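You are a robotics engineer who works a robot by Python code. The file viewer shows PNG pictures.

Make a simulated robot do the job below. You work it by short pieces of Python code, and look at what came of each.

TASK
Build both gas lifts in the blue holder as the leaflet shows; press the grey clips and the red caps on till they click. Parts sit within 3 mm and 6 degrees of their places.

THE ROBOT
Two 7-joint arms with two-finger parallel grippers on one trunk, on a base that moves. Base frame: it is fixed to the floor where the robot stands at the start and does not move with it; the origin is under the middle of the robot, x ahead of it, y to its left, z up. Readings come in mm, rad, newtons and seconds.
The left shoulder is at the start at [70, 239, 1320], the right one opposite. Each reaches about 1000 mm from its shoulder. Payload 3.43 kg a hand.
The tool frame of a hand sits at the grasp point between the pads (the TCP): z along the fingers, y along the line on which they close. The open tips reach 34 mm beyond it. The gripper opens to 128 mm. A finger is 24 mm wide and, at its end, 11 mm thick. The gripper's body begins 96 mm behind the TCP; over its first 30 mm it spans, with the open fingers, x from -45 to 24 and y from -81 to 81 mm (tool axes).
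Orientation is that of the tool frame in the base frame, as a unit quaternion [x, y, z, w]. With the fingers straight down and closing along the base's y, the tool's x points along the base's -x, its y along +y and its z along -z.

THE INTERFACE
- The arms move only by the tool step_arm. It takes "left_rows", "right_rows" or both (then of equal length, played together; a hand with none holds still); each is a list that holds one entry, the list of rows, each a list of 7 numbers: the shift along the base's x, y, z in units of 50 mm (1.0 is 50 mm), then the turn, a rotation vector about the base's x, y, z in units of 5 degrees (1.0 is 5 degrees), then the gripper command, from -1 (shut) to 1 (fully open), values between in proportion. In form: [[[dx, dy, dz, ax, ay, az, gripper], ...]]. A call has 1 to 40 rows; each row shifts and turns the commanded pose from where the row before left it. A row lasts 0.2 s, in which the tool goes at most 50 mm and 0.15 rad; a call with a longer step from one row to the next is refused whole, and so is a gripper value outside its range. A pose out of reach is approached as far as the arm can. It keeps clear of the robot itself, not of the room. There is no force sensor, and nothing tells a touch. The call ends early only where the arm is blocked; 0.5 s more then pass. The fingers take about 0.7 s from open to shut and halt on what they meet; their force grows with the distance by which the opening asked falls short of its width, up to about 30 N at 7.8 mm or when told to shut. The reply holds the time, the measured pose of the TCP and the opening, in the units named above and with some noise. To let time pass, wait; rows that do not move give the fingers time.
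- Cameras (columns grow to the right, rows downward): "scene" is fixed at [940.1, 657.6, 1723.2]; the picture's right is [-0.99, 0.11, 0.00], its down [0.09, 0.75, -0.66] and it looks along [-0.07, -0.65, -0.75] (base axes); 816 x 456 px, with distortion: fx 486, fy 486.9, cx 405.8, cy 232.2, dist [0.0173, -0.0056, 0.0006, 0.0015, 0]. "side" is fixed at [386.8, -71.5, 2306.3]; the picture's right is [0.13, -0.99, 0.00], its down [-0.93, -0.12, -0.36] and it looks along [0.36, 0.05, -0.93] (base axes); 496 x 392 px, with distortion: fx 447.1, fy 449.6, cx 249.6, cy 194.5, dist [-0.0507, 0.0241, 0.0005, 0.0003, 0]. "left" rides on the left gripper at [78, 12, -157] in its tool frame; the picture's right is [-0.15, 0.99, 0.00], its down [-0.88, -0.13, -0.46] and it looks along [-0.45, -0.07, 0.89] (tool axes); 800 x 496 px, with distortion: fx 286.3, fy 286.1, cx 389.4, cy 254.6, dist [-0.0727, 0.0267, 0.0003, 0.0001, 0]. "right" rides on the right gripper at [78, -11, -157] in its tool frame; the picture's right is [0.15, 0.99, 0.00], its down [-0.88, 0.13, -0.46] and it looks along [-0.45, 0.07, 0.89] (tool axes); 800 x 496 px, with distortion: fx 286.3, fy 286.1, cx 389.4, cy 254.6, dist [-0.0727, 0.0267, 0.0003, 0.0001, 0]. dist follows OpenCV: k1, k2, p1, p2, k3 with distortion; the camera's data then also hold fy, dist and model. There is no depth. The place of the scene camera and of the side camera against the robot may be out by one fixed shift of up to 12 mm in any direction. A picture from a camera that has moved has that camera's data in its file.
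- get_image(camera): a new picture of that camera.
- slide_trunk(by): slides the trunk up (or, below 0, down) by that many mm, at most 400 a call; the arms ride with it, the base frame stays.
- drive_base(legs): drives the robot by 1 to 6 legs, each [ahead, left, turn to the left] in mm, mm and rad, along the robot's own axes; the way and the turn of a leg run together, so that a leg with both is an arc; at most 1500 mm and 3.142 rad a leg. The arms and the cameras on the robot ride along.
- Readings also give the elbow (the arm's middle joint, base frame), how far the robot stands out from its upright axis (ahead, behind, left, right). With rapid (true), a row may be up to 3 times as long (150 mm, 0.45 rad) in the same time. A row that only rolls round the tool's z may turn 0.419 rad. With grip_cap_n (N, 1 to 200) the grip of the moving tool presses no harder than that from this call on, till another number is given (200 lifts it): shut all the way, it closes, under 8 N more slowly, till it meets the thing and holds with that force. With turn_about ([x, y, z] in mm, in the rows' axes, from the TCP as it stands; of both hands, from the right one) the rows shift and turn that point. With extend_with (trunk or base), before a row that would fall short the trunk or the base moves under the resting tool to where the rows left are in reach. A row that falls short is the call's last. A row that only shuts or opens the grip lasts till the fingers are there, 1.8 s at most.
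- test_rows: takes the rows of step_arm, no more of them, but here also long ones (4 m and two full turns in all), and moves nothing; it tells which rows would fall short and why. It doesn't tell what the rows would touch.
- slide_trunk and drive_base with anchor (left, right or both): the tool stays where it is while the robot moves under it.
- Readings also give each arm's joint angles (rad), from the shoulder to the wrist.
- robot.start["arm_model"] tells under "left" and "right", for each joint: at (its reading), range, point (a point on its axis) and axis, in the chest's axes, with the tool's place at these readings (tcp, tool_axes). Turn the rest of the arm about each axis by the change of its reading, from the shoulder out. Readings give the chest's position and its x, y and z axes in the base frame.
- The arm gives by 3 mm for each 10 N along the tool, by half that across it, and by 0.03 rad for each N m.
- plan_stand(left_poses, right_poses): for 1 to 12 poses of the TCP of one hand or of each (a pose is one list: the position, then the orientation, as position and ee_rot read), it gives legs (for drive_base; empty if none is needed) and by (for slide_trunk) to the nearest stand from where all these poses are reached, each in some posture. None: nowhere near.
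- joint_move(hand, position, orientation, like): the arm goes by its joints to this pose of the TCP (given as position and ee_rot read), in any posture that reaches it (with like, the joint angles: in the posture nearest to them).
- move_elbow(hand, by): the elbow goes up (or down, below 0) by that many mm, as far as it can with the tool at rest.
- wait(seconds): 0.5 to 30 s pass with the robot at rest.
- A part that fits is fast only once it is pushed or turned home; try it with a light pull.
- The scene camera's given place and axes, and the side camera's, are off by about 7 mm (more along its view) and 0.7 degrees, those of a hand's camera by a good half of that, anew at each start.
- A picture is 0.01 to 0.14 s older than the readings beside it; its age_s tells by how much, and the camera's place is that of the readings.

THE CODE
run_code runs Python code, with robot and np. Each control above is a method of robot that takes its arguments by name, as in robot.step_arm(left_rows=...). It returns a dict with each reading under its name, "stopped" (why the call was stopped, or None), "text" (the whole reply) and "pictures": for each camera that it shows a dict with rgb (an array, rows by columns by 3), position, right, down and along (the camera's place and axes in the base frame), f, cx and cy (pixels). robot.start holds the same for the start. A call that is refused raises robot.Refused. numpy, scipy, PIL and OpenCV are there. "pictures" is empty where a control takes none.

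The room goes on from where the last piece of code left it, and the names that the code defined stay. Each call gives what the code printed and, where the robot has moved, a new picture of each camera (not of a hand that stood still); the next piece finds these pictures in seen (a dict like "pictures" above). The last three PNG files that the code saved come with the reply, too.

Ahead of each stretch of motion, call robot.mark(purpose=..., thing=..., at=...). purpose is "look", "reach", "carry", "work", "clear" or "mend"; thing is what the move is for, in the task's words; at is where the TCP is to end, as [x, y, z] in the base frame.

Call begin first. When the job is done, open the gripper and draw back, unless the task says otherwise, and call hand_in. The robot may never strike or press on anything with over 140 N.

Request:
begin()

```text
The code runs in /workdir/runs/start0.
time: 0.0
left_position: [593.9, 237.1, 1203.1]
left_ee_rot: [0.0, 1.0, -0.001, 0.0]
left_opening: 127.9
left_joint angles: [1.695, 0.754, -1.414, 1.796, -1.429, 1.782, -2.075]
left_elbow: [400.0, 509.2, 1364.5]
right_position: [538.8, -269.8, 1161.5]
right_ee_rot: [0.0, 1.0, 0.001, 0.0]
right_opening: 128.0
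right_joint angles: [1.335, 0.827, -1.012, 2.012, -1.557, 1.983, -1.998]
right_elbow: [376.5, -536.2, 1263.8]
trunk travel left (down, up): [-800.0, 140.0]
robot x, y, heading: [-0.9, 3.5, 0.003]
stands out: [647.0, 299.0, 585.0, 619.0]
chest position: [6.2, -1.1, 1319.8]
chest axes: [[1.0, 0.0, -0.0042], [0.0, 1.0, 0.0001], [0.0042, -0.0001, 1.0]]
at 0 s; pictures: scene, right, left, side
```

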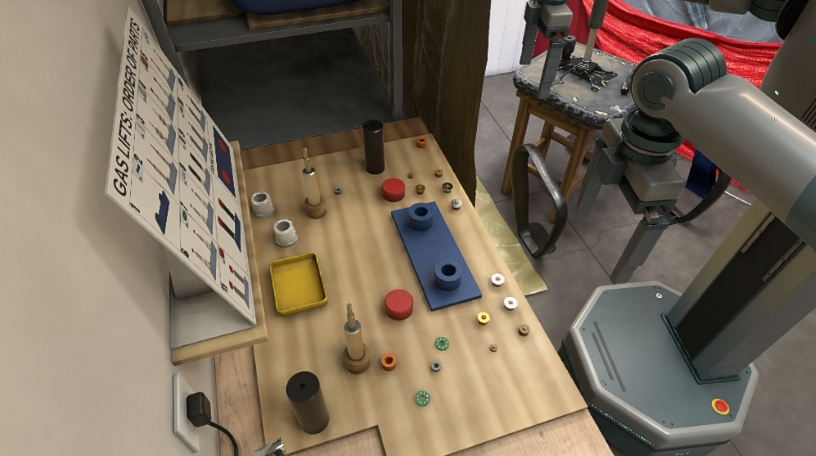

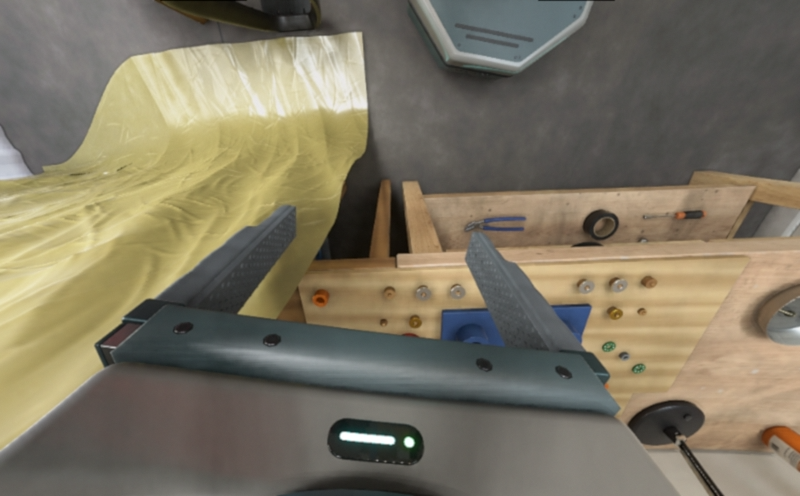

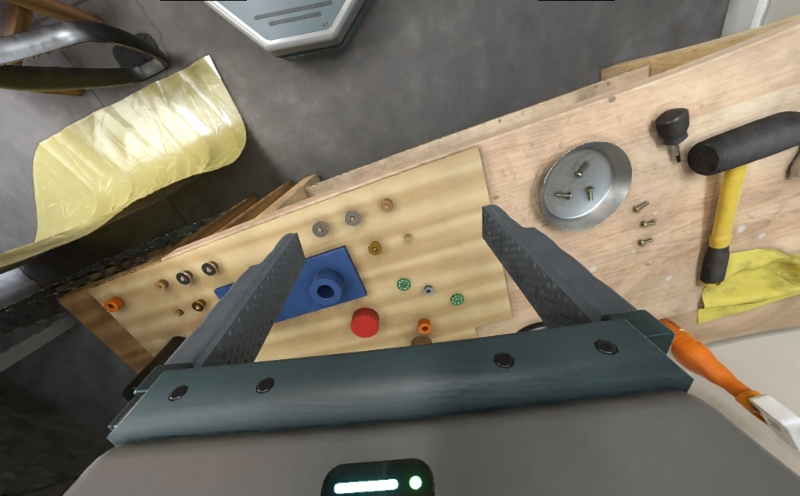

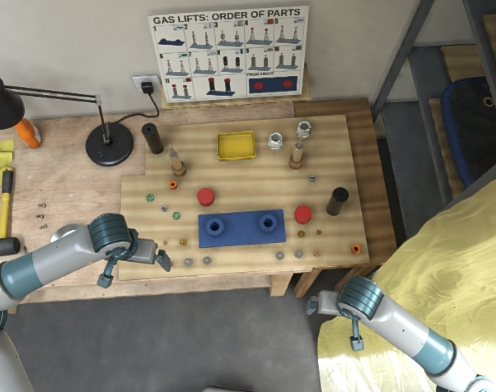

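```python
import cv2, os
from PIL import Image
print(robot.start.keys())
P=robot.start['pictures']
for k,v in P.items():
    print(k,{a:(b if a!='rgb' else b.shape) for a,b in v.items()})
def crop(img,box,s,name):
    x0,y0,x1,y1=box
    im=Image.fromarray(img[y0:y1,x0:x1]).resize((int((x1-x0)*s),int((y1-y0)*s)),Image.BICUBIC)
    im.save(name)
crop(P['side']['rgb'],(140,0,320,110),8,'a.png')
crop(P['scene']['rgb'],(95,0,275,335),4,'b.png')
crop(P['scene']['rgb'],(235,110,555,450),4,'c.png')
print(robot.start['arm_model'])
print(os.listdir('.'))
```

```text
dict_keys(['stopped', 'text', 'time', 'left_position', 'left_ee_rot', 'left_opening', 'left_joint angles', 'left_elbow', 'right_position', 'right_ee_rot', 'right_opening', 'right_joint angles', 'right_elbow', 'trunk travel left (down, up)', 'robot x, y, heading', 'stands out', 'chest position', 'chest axes', 'pictures', 'arm_model'])
scene {'position': array([ 940.1,  657.6, 1723.2]), 'right': array([-0.9935,  0.1138,  0.    ]), 'down': array([ 0.0857,  0.7483, -0.6578]), 'along': array([-0.0749, -0.6535, -0.7532]), 'f': 486.0, 'cx': 405.8, 'cy': 232.2, 'fy': 486.9, 'dist': array([ 0.0173, -0.0056,  0.0006,  0.0015,  0.    ]), 'model': 'radial', 'age_s': 0.09, 'rgb': (456, 816, 3)}
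right {'position': array([ 463.2, -280.2, 1318.6]), 'right': array([-1.465e-01,  9.892e-01, -1.000e-04]), 'down': array([0.8811, 0.1305, 0.4546]), 'along': array([ 0.4497,  0.0665, -0.8907]), 'f': 286.3, 'cx': 389.4, 'cy': 254.6, 'fy': 286.1, 'dist': array([-0.0727,  0.0267,  0.0003,  0.0001,  0.    ]), 'model': 'radial', 'age_s': 0.04, 'rgb': (496, 800, 3)}
left {'position': array([ 516.5,  248.5, 1360.5]), 'right': array([0.1464, 0.9893, 0.0011]), 'down': array([ 0.881 , -0.1309,  0.4547]), 'along': array([ 0.4499, -0.0656, -0.8906]), 'f': 286.3, 'cx': 389.4, 'cy': 254.6, 'fy': 286.1, 'dist': array([-0.0727,  0.0267,  0.0003,  0.0001,  0.    ]), 'model': 'radial', 'age_s': 0.05, 'rgb': (496, 800, 3)}
side {'position': array([ 386.8,  -71.5, 2306.3]), 'right': array([ 0.1255, -0.9921,  0.    ]), 'down': array([-0.9258, -0.1171, -0.3595]), 'along': array([ 0.3567,  0.0451, -0.9331]), 'f': 447.1, 'cx': 249.6, 'cy': 194.5, 'fy': 449.6, 'dist': array([-0.0507,  0.0241,  0.0005,  0.0003,  0.    ]), 'model': 'radial', 'age_s': 0.053, 'rgb': (392, 496, 3)}
{'left': {'at': [1.69419, 0.75346, -1.41441, 1.79682, -1.42908, 1.78216, -2.07537], 'range': [[-1.15192, 2.96706], [-0.40143, 2.56563], [-2.56563, 2.56563], [0.03491, 2.51327], [-2.86234, 2.86234], [-2.00713, 2.00713], [-3.00197, 3.00197]], 'point': [[64.4, 163.5, 0.6], [64.4, 239.6, 0.6], [157.4, 327.5, 12.5], [395.6, 509.2, 48.2], [474.2, 433.6, 75.9], [582.2, 237.8, 124.8], [582.6, 237.8, 69.8]], 'axis': [[0.0, -1.0, 0.0001], [-0.1272, 0.0001, 0.9919], [-0.7234, -0.6842, -0.0927], [0.2313, -0.1137, -0.9662], [-0.4719, 0.8554, -0.2137], [0.8749, 0.4843, 0.0062], [-0.0073, 0.0004, 1.0]], 'slides': [False, False, False, False, False, False, False], 'tcp': [583.9, 237.7, -111.2], 'tool_axes': [[-1.0, -0.001, -0.0073], [-0.001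, 1.0, -0.0004], [0.0073, -0.0004, -1.0]]}, 'right': {'at': [1.335, 0.82764, -1.01264, 2.01254, -1.55753, 1.98234, -1.99927], 'range': [[-1.15192, 2.96706], [-0.40143, 2.56563], [-2.56563, 2.56563], [0.03491, 2.51327], [-2.86234, 2.86234], [-2.00713, 2.00713], [-3.00197, 3.00197]], 'point': [[64.4, -163.1, 0.7], [64.4, -239.3, 0.7], [149.1, -333.9, -19.3], [370.4, -536.0, -53.7], [440.7, -459.9, -9.7], [527.2, -269.1, 82.5], [527.6, -269.1, 27.5]], 'axis': [[0.0, -1.0, 0.0001], [-0.2295, -0.0001, -0.9733], [0.6585, -0.7364, -0.1552], [-0.1849, -0.3582, 0.9152], [0.3779, 0.8337, 0.4026], [-0.9096, 0.4155, -0.0067], [0.0073, -0.0002, -1.0]], 'slides': [False, False, False, False, False, False, False], 'tcp': [528.9, -269.1, -153.5], 'tool_axes': [[-1.0, 0.0001, -0.0073], [0.0001, 1.0, -0.0002], [0.0073, -0.0002, -1.0]]}}
['now.json', '.link', '.new', 'a.png', '.mark', 'c.png', '.shown', 'printed.txt', 'pics', 'b.png']
at 0 s; pictures: a.png, b.png, c.png
```

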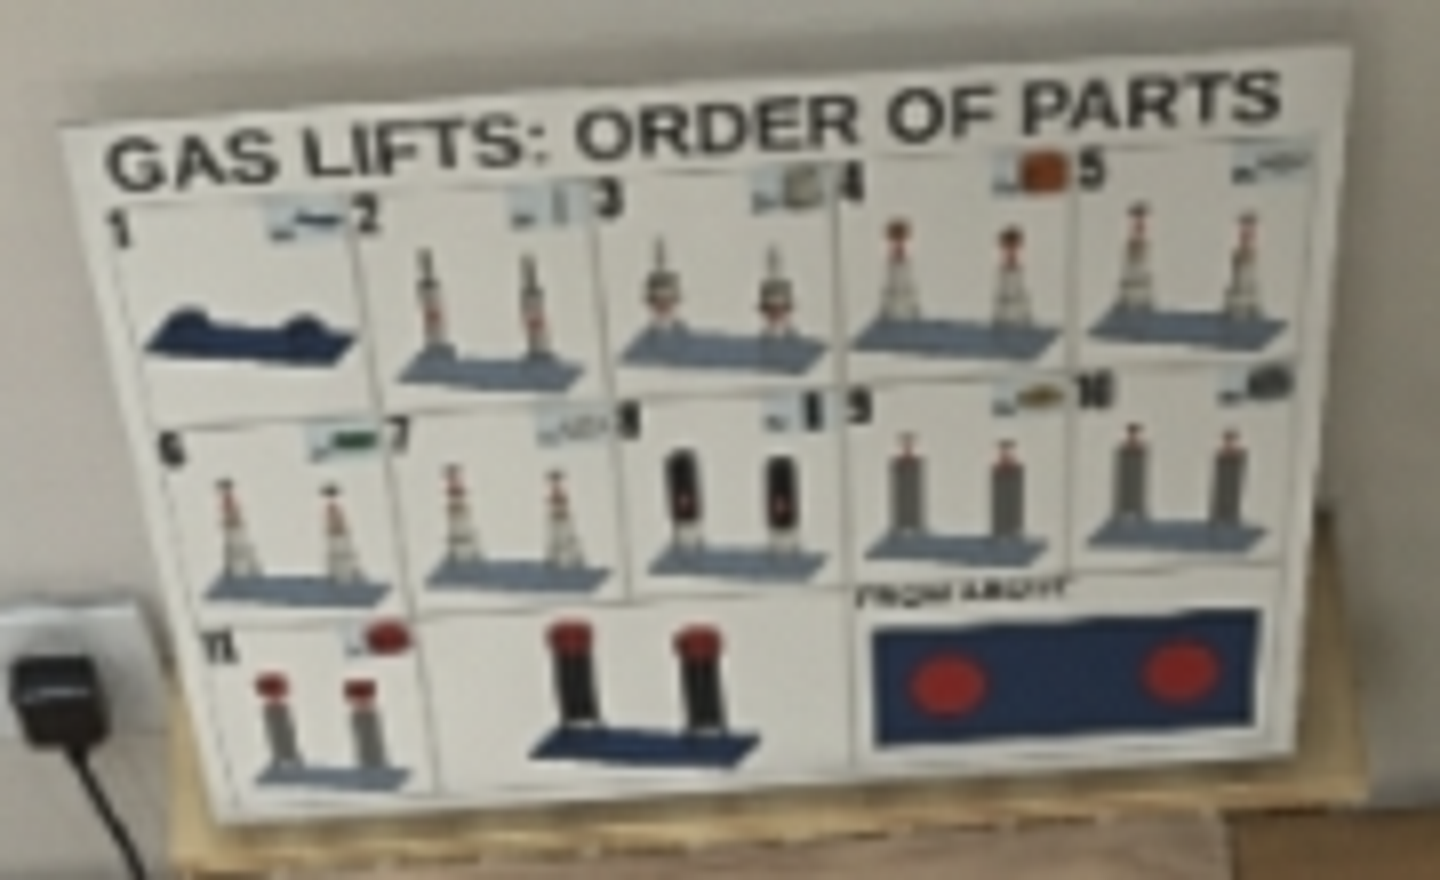

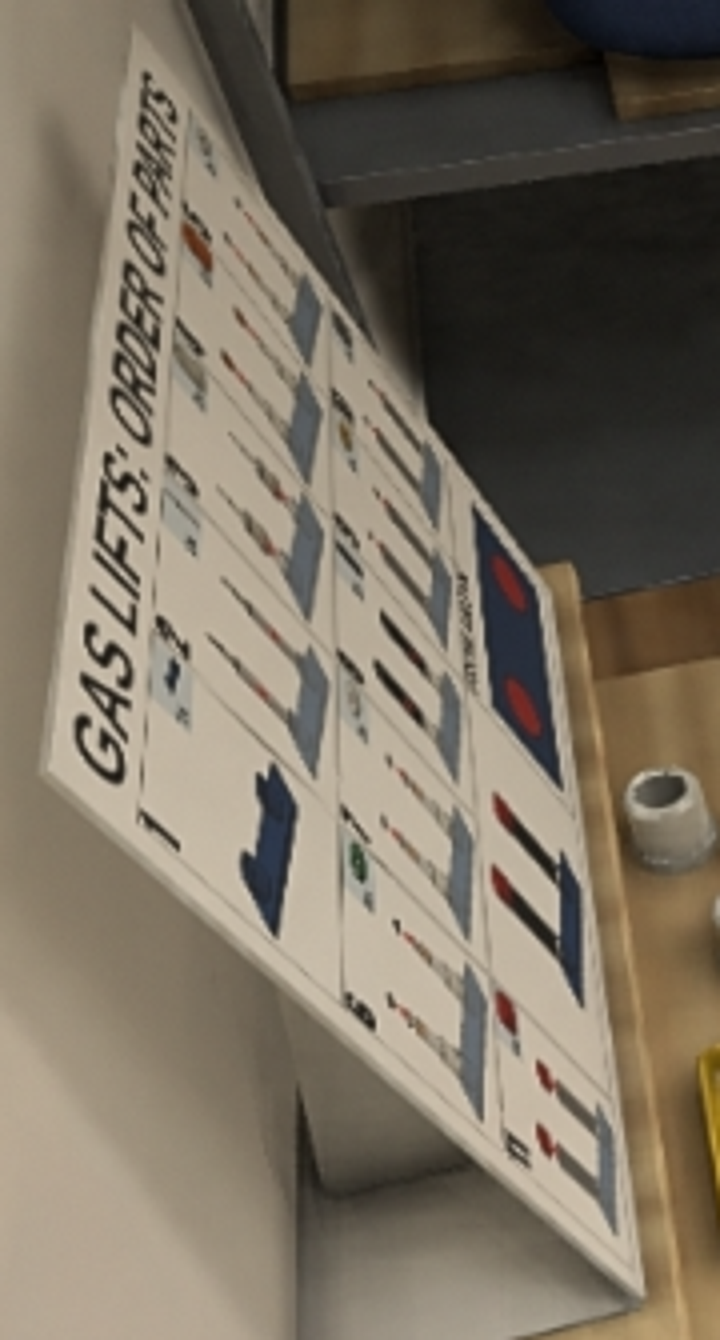

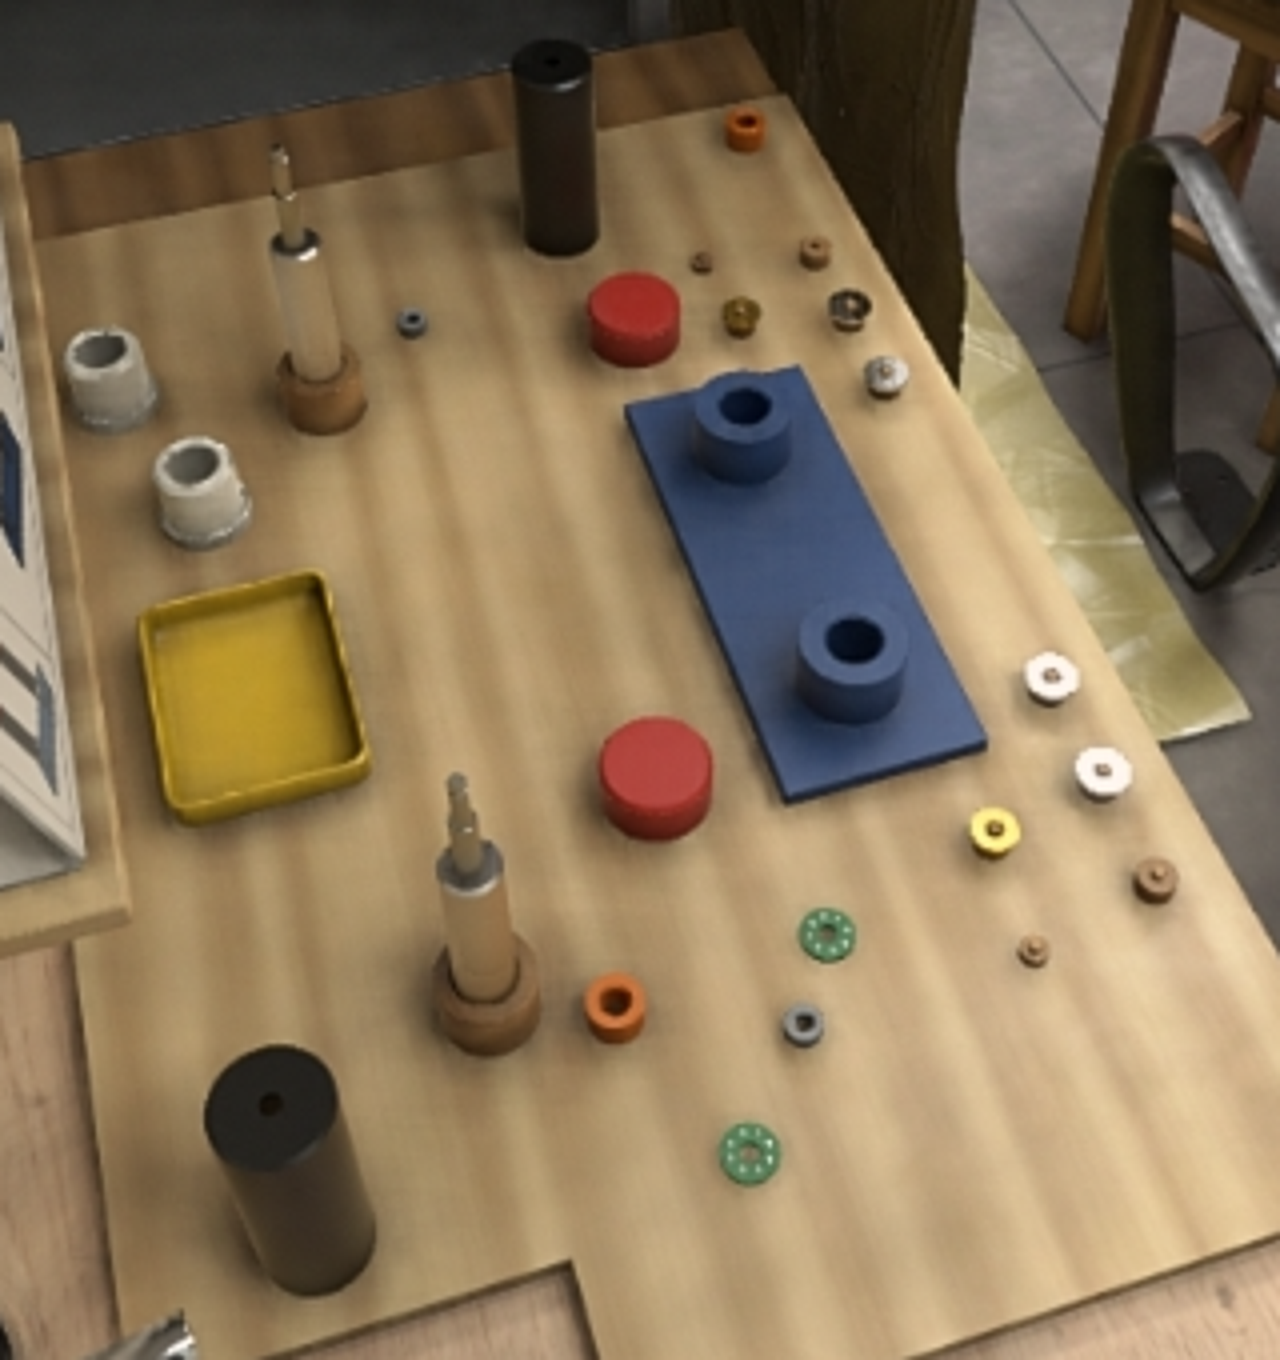

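```python
import time
def avg(cam,n=8):
    ims=[];
    for i in range(n):
        r=robot.get_image(camera=cam)
        p=r['pictures'][cam]
        ims.append(p['rgb'].astype(np.float32))
    p=dict(p); p['rgb']=np.clip(np.mean(ims,0)+0.5,0,255).astype(np.uint8); p['f32']=np.mean(ims,0)
    return p
t=time.time()
S0={c:avg(c,10) for c in ['scene','side','left','right']}
print(time.time()-t)
r=robot.get_image(camera='side'); print(r.keys(), r['text'])
def crop(img,box,s,name,grid=None):
    x0,y0,x1,y1=box
    im=cv2.resize(img[y0:y1,x0:x1],None,fx=s,fy=s,interpolation=cv2.INTER_CUBIC)
    if grid:
        im=im.copy()
        for x in range((x0//grid+1)*grid,x1,grid):
            X=int((x-x0+0.5)*s); cv2.line(im,(X,0),(X,8),(255,255,0),1); cv2.putText(im,str(x),(X-12,20),0,0.4,(255,255,0),1)
        for y in range((y0//grid+1)*grid,y1,grid):
            Y=int((y-y0+0.5)*s); cv2.line(im,(0,Y),(8,Y),(255,255,0),1); cv2.putText(im,str(y),(10,Y+4),0,0.4,(255,255,0),1)
    Image.fromarray(im).save(name)
crop(S0['side']['rgb'],(115,105,385,290),5,'a.png',10)
crop(S0['left']['rgb'],(280,180,500,360),6,'b.png',10)
crop(S0['right']['rgb'],(290,260,690,400),4,'c.png',10)
```

```text
32.83156061172485
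dict_keys(['stopped', 'text', 'taken', 'pictures']) taken
at 0 s; pictures: a.png, b.png, c.png
```

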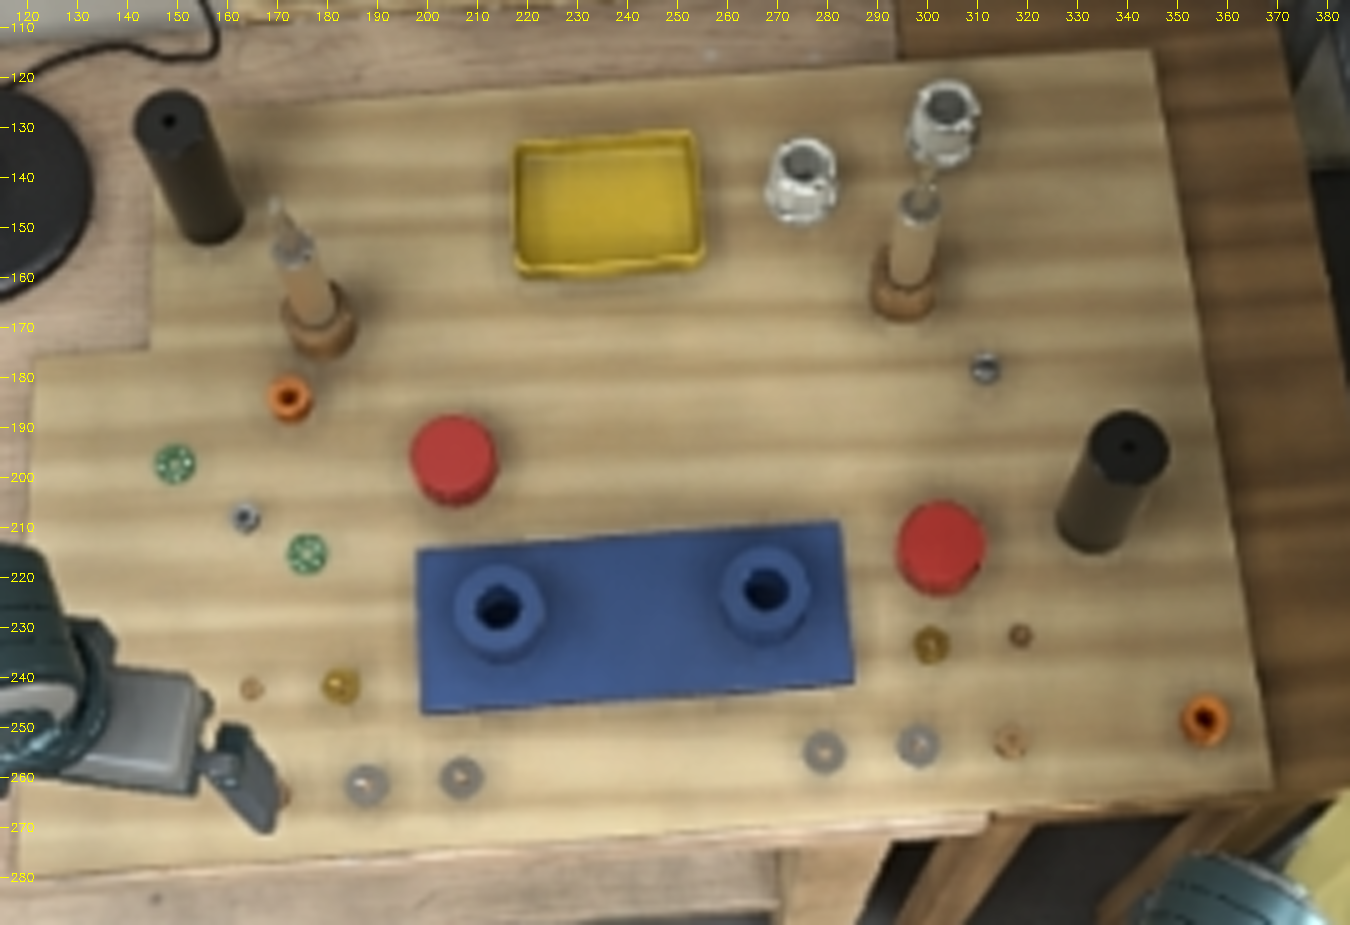

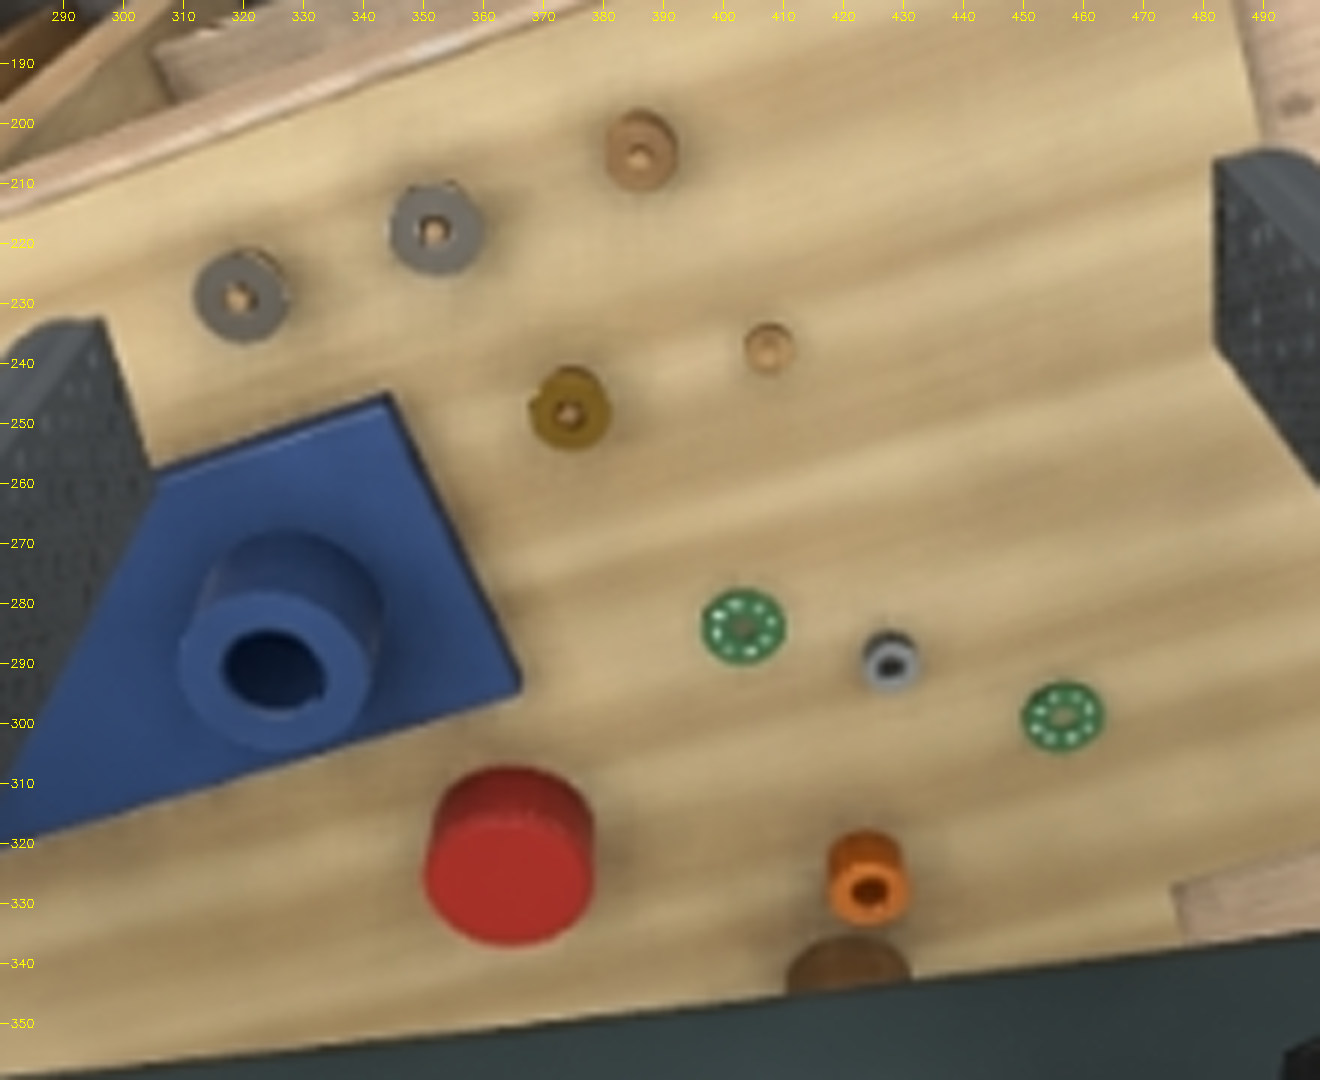

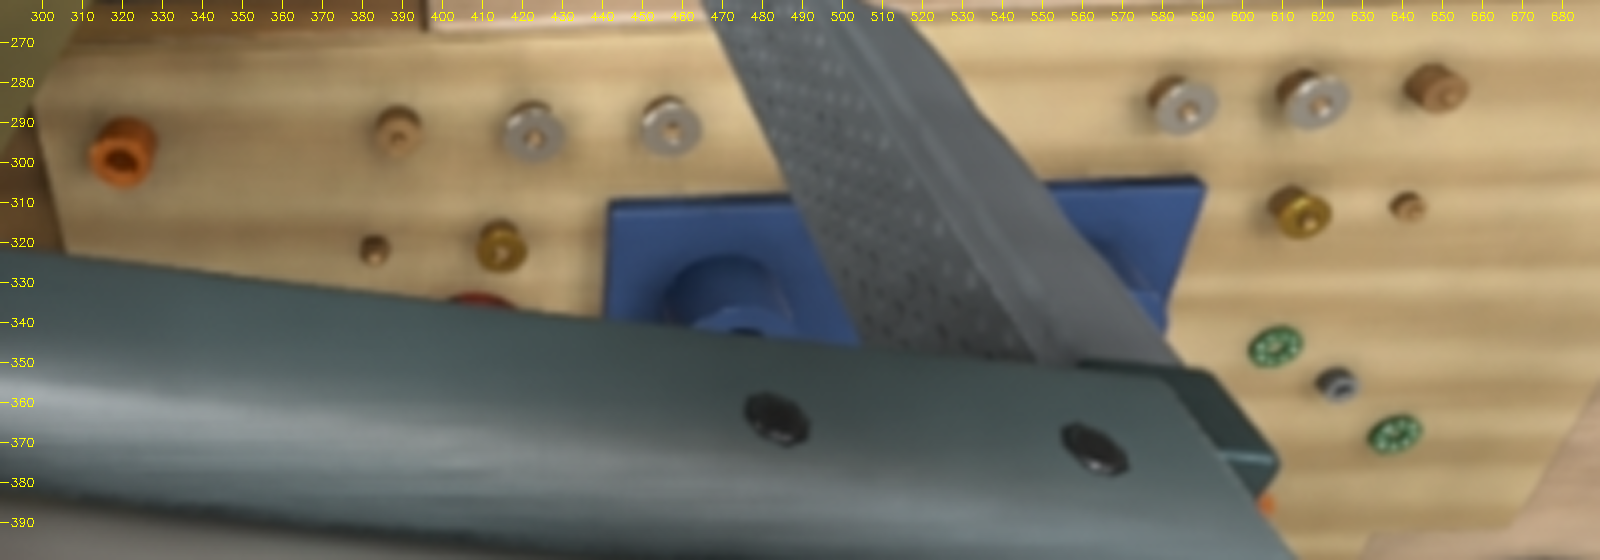

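```python
crop(S0['scene']['rgb'],(240,130,360,260),9,'a.png',10)
crop(S0['scene']['rgb'],(350,110,480,245),9,'b.png',10)
crop(S0['scene']['rgb'],(275,250,545,445),5,'c.png',10)
```

```text
at 0 s; pictures: a.png, b.png, c.png
```

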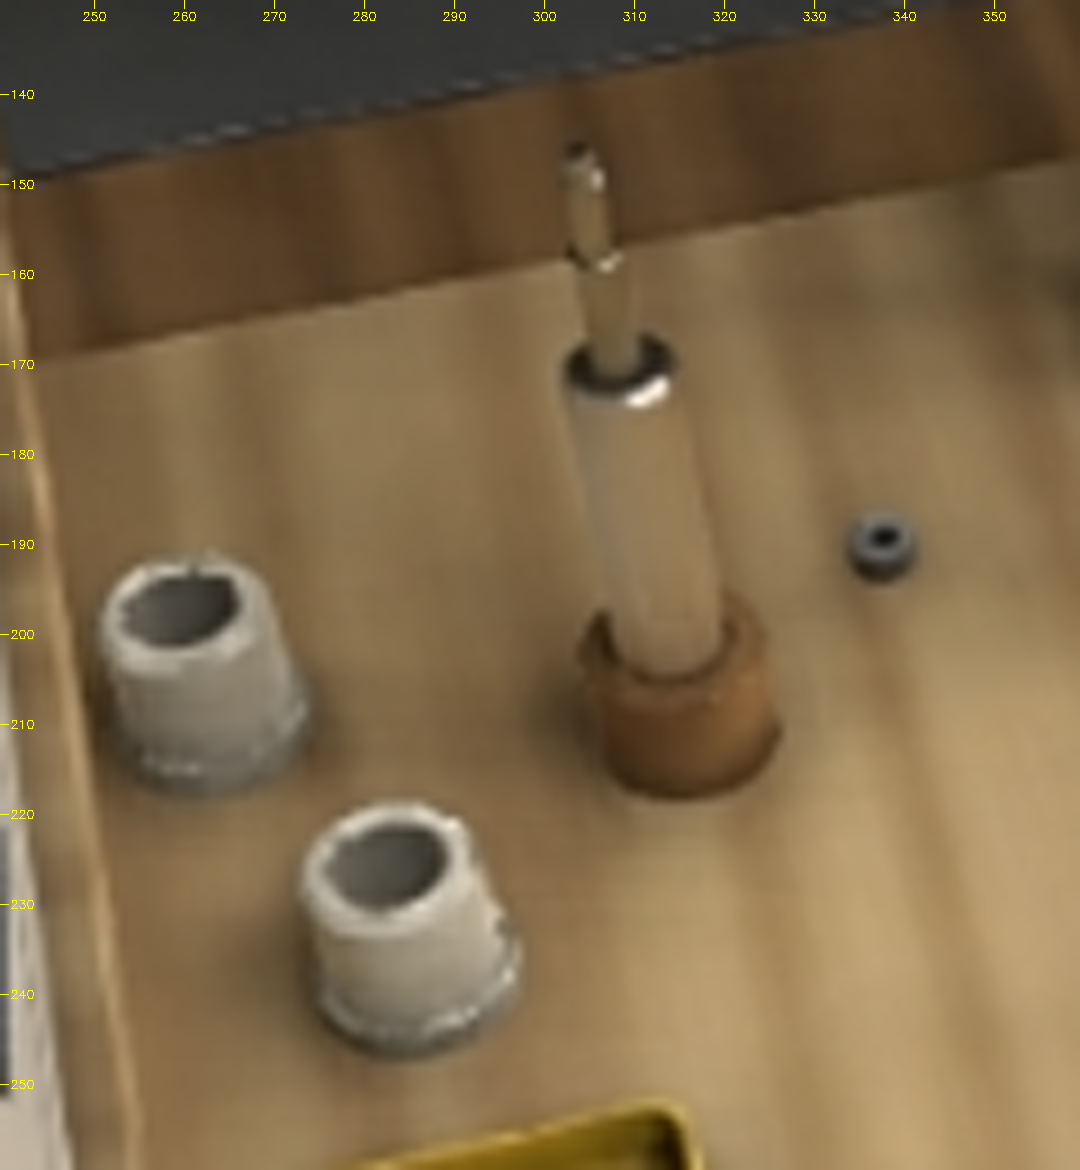

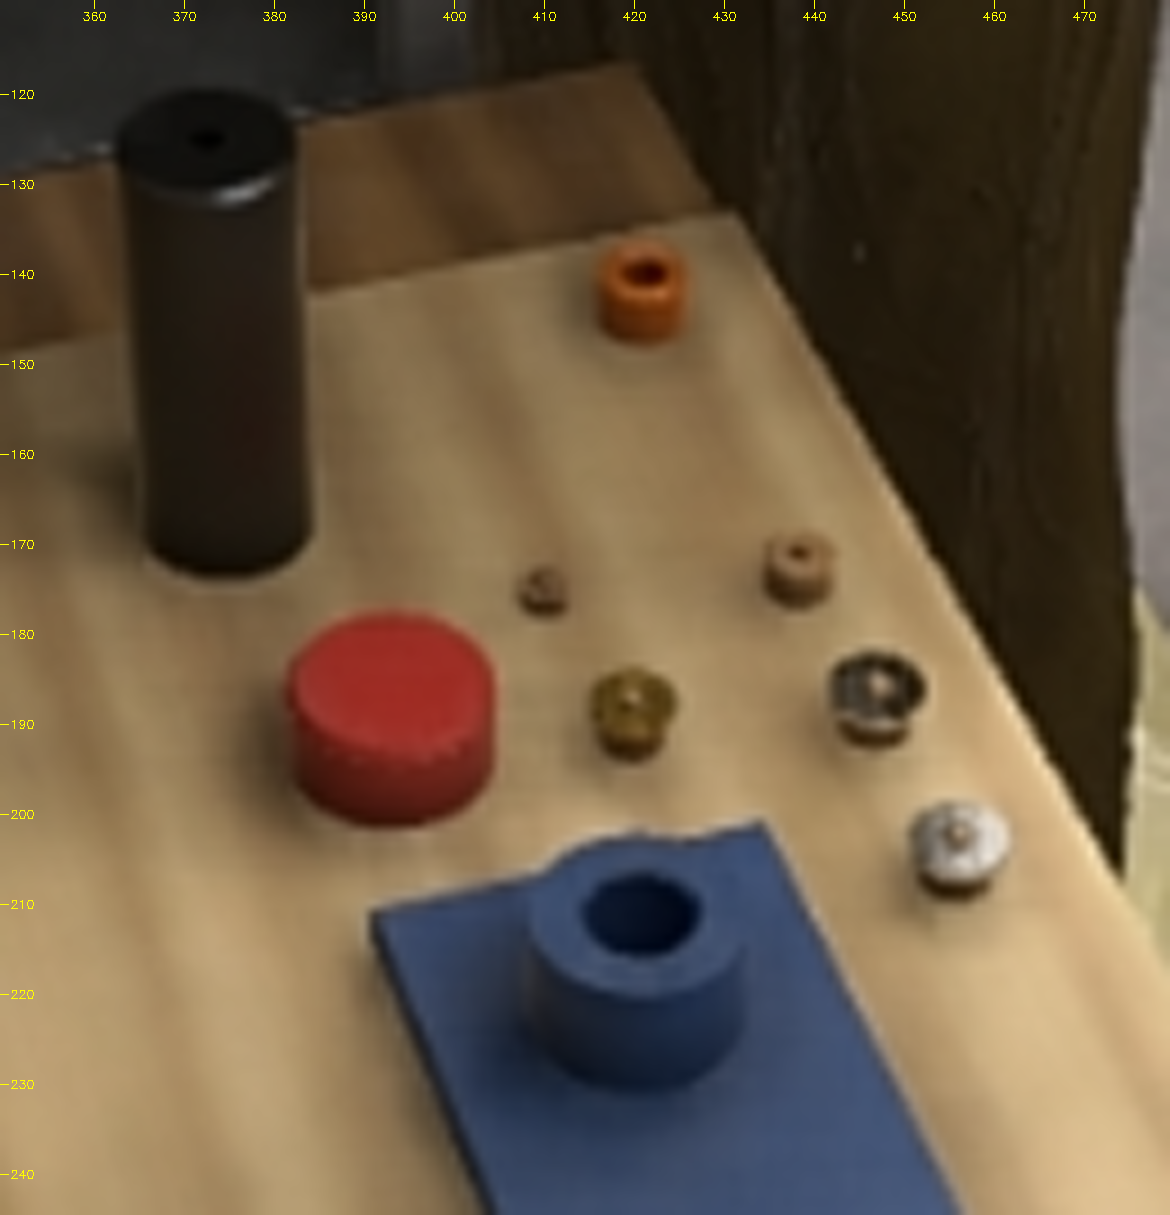

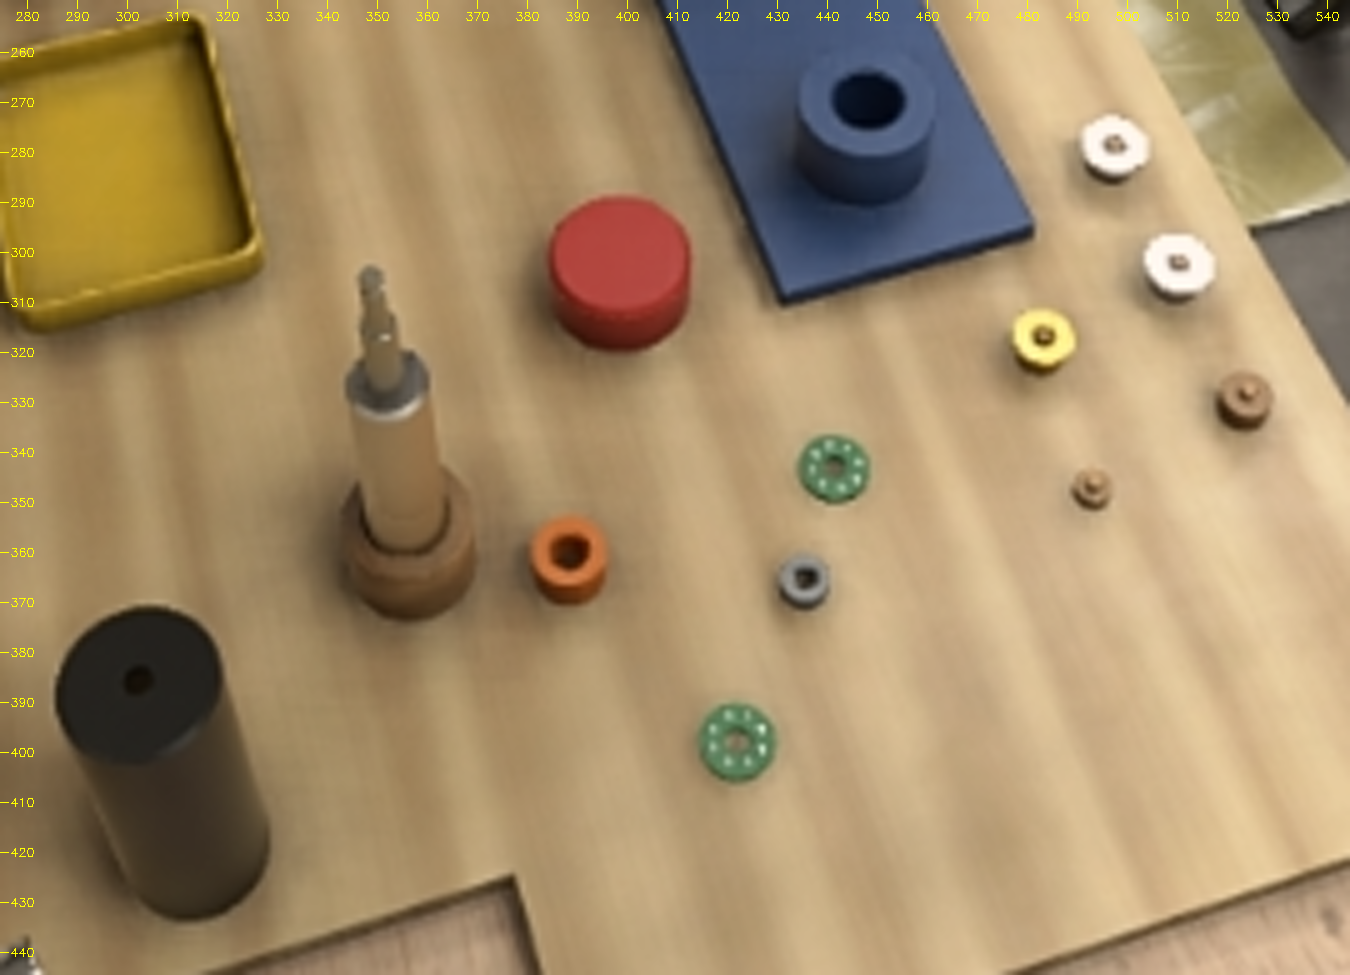

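```python
from scipy.spatial.transform import Rotation as Rot
from scipy.optimize import least_squares
np.set_printoptions(precision=2,suppress=True,linewidth=160)
for i in range(4):
    p=robot.get_image(camera='left')['pictures']['left']; print(p['position'],np.round(p['along']*1000,1),np.round(p['right']*1000,1))
def camR(p):
    R=np.array([p['right'],p['down'],p['along']],float).T
    U,_,Vt=np.linalg.svd(R); return U@Vt
def corr(p,d):
    R=camR(p); return np.array(p['position'],float)+R@d[:3], R@Rot.from_rotvec(d[3:6]).as_matrix()
def proj0(p,C,R,X):
    X=np.atleast_2d(np.array(X,float)); q=(X-C)@R
    x=q[:,0]/q[:,2]; y=q[:,1]/q[:,2]; k1,k2,p1,p2,k3=p['dist']; r2=x*x+y*y
    f=1+k1*r2+k2*r2**2+k3*r2**3
    xd=x*f+2*p1*x*y+p2*(r2+2*x*x); yd=y*f+p1*(r2+2*y*y)+2*p2*x*y
    return np.stack([p['f']*xd+p['cx'],p['fy']*yd+p['cy']],1)
OBS0={
'scene':dict(sL1=(497.5,278.5),sL2=(510.3,302.1),bL=(483.3,316.9),g1=(441.3,342.9),g2=(421.9,397.7),cL=(435.5,364.9),oL=(388.3,359.7),capL=(398.5,301.1),HL=(448.1,269.5),tL=(302.1,385.5),tipL=(348.7,304.9),shL=(351.9,325.9),NL=(481.1,295.1),FL=(431.1,308.9),tR=(372.5,124.9),oR=(421.2,139.7),capR=(392.9,185.3),bR=(419.8,187.6),sR2=(446.9,185.9),sR1=(456.1,203.1),HR=(420.7,210.9),NR=(434.5,200.8),FR=(390.8,211.1),w2=(259.5,197.3),w1=(282.3,225.8),shR=(308.4,170.4),cR=(337.6,189.3)),
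'side':dict(tL=(148.3,128.7),tR=(340.1,193.9),w1=(275.1,136.9),w2=(303.7,125.7),shL=(173.3,153.9),tipL=(169.5,145.1),shR=(298.5,145.1),cR=(311.7,177.9),oL=(172.3,183.9),capL=(205.1,195.7),g2=(149.3,197.3),cL=(163.3,207.9),g1=(175.9,215.3),HL=(214.1,225.9),HR=(267.7,222.3),capR=(302.9,213.1),bR=(300.7,233.3),bL=(182.5,241.5),sL2=(187.9,261.5),sL1=(206.7,259.9),sR1=(279.3,254.7),sR2=(298.1,253.5),oR=(355.5,248.1),FL=(197.7,214.3),NL=(198.7,246.9),FR=(282.1,208.5),NR=(285.3,240.7)),
'left':dict(sL1=(319.7,229.0),sL2=(352.2,217.7),bL=(374.5,248.2),g1=(403.3,283.8),g2=(456.7,298.8),cL=(427.8,290.5),oL=(424.3,328.0),capL=(364.2,325.8),HL=(325.2,291.2),NL=(344.2,245.8),FL=(366.3,294.5)),
'right':dict(oR=(319.8,299.5),sR2=(422.8,293.3),sR1=(457.3,292.0),bR=(414.8,322),sL1=(586,286.5),sL2=(619,285),bL=(615.8,313.5),g1=(608.5,346),g2=(638.3,368),cL=(624.8,356.3),NR=(442,311.5),NL=(590.8,305.8))}
cams=['scene','side','left','right']
names=sorted({n for c in OBS0.values() for n in c})
def res(x):
    D={c:x[6*i:6*i+6] for i,c in enumerate(cams)}; X=x[24:].reshape(-1,3); out=[]
    for c in cams:
        C,R=corr(S0[c],D[c]); ns=list(OBS0[c])
        out.append(((proj0(S0[c],C,R,X[[names.index(n) for n in ns]])-np.array([OBS0[c][n] for n in ns]))/0.35).ravel())
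        s=(9,0.008) if c in('scene','side') else (2.5,0.004)
        out.append(D[c][:3]/s[0]); out.append(D[c][3:]/s[1])
    return np.concatenate(out)
x0=np.concatenate([np.zeros(24),np.tile([850,0,850.],len(names))])
sol=least_squares(res,x0,x_scale='jac')
print(sol.cost)
DC={c:sol.x[6*i:6*i+6] for i,c in enumerate(cams)}
for c in cams: print(c,DC[c][:3],np.degrees(DC[c][3:]))
PT=dict(zip(names,sol.x[24:].reshape(-1,3)))
for n in names: print(n,PT[n])
```

```text
[ 516.5  248.5 1360.5] [ 449.9  -65.6 -890.6] [146.4 989.3   1.1]
[ 516.5  248.5 1360.5] [ 449.9  -65.6 -890.6] [146.4 989.3   1.1]
[ 516.5  248.5 1360.5] [ 449.9  -65.6 -890.6] [146.4 989.3   1.1]
[ 516.5  248.5 1360.5] [ 449.9  -65.6 -890.6] [146.4 989.3   1.1]
14.871230338834179
scene [  5.3   -1.99 -11.45] [-0.52 -0.08  0.01]
side [4.13 3.5  7.06] [-0.03 -0.24  0.19]
left [0.27 0.9  2.66] [0.02 0.07 0.  ]
right [ 0.08 -0.67 -2.36] [ 0.09 -0.16 -0.14]
FL [828.77 159.05 900.81]
FR [ 883.44 -114.69  899.86]
HL [785.8   95.11 938.53]
HR [818.94 -72.82 936.97]
NL [722.31 138.29 899.51]
NR [ 776.15 -136.7   898.76]
bL [730.88 191.6  904.92]
bR [ 805.63 -182.71  901.63]
cL [837.82 277.12 899.69]
cR [1005.98 -204.19  897.67]
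capL [891.92 143.63 916.25]
capR [ 871.11 -183.49  915.93]
g1 [819.19 232.09 894.51]
g2 [870.33 332.78 895.12]
oL [922.81 261.62 908.61]
oR [ 778.1  -360.44  904.91]
sL1 [681.75 104.92 904.2 ]
sL2 [669.86 164.1  904.53]
sR1 [ 727.39 -121.08  901.92]
sR2 [ 739.01 -180.83  902.01]
shL [ 979.3   249.96 1021.43]
shR [1057.78 -142.14 1021.09]
tL [1057.32  346.01 1026.93]
tR [ 908.33 -282.99 1022.78]
tipL [ 978.48  250.18 1085.8 ]
w1 [1125.54  -64.5   935.79]
w2 [1181.97 -158.82  935.64]
at 0 s; pictures: none, as the robot has not moved
```

```python
crop(S0['side']['rgb'],(0,0,496,392),3,'a.png',20)
crop(S0['scene']['rgb'],(380,0,816,456),3,'b.png',20)
crop(S0['right']['rgb'],(0,0,800,496),2,'c.png',20)
```

```text
at 0 s; pictures: a.png, b.png, c.png
```

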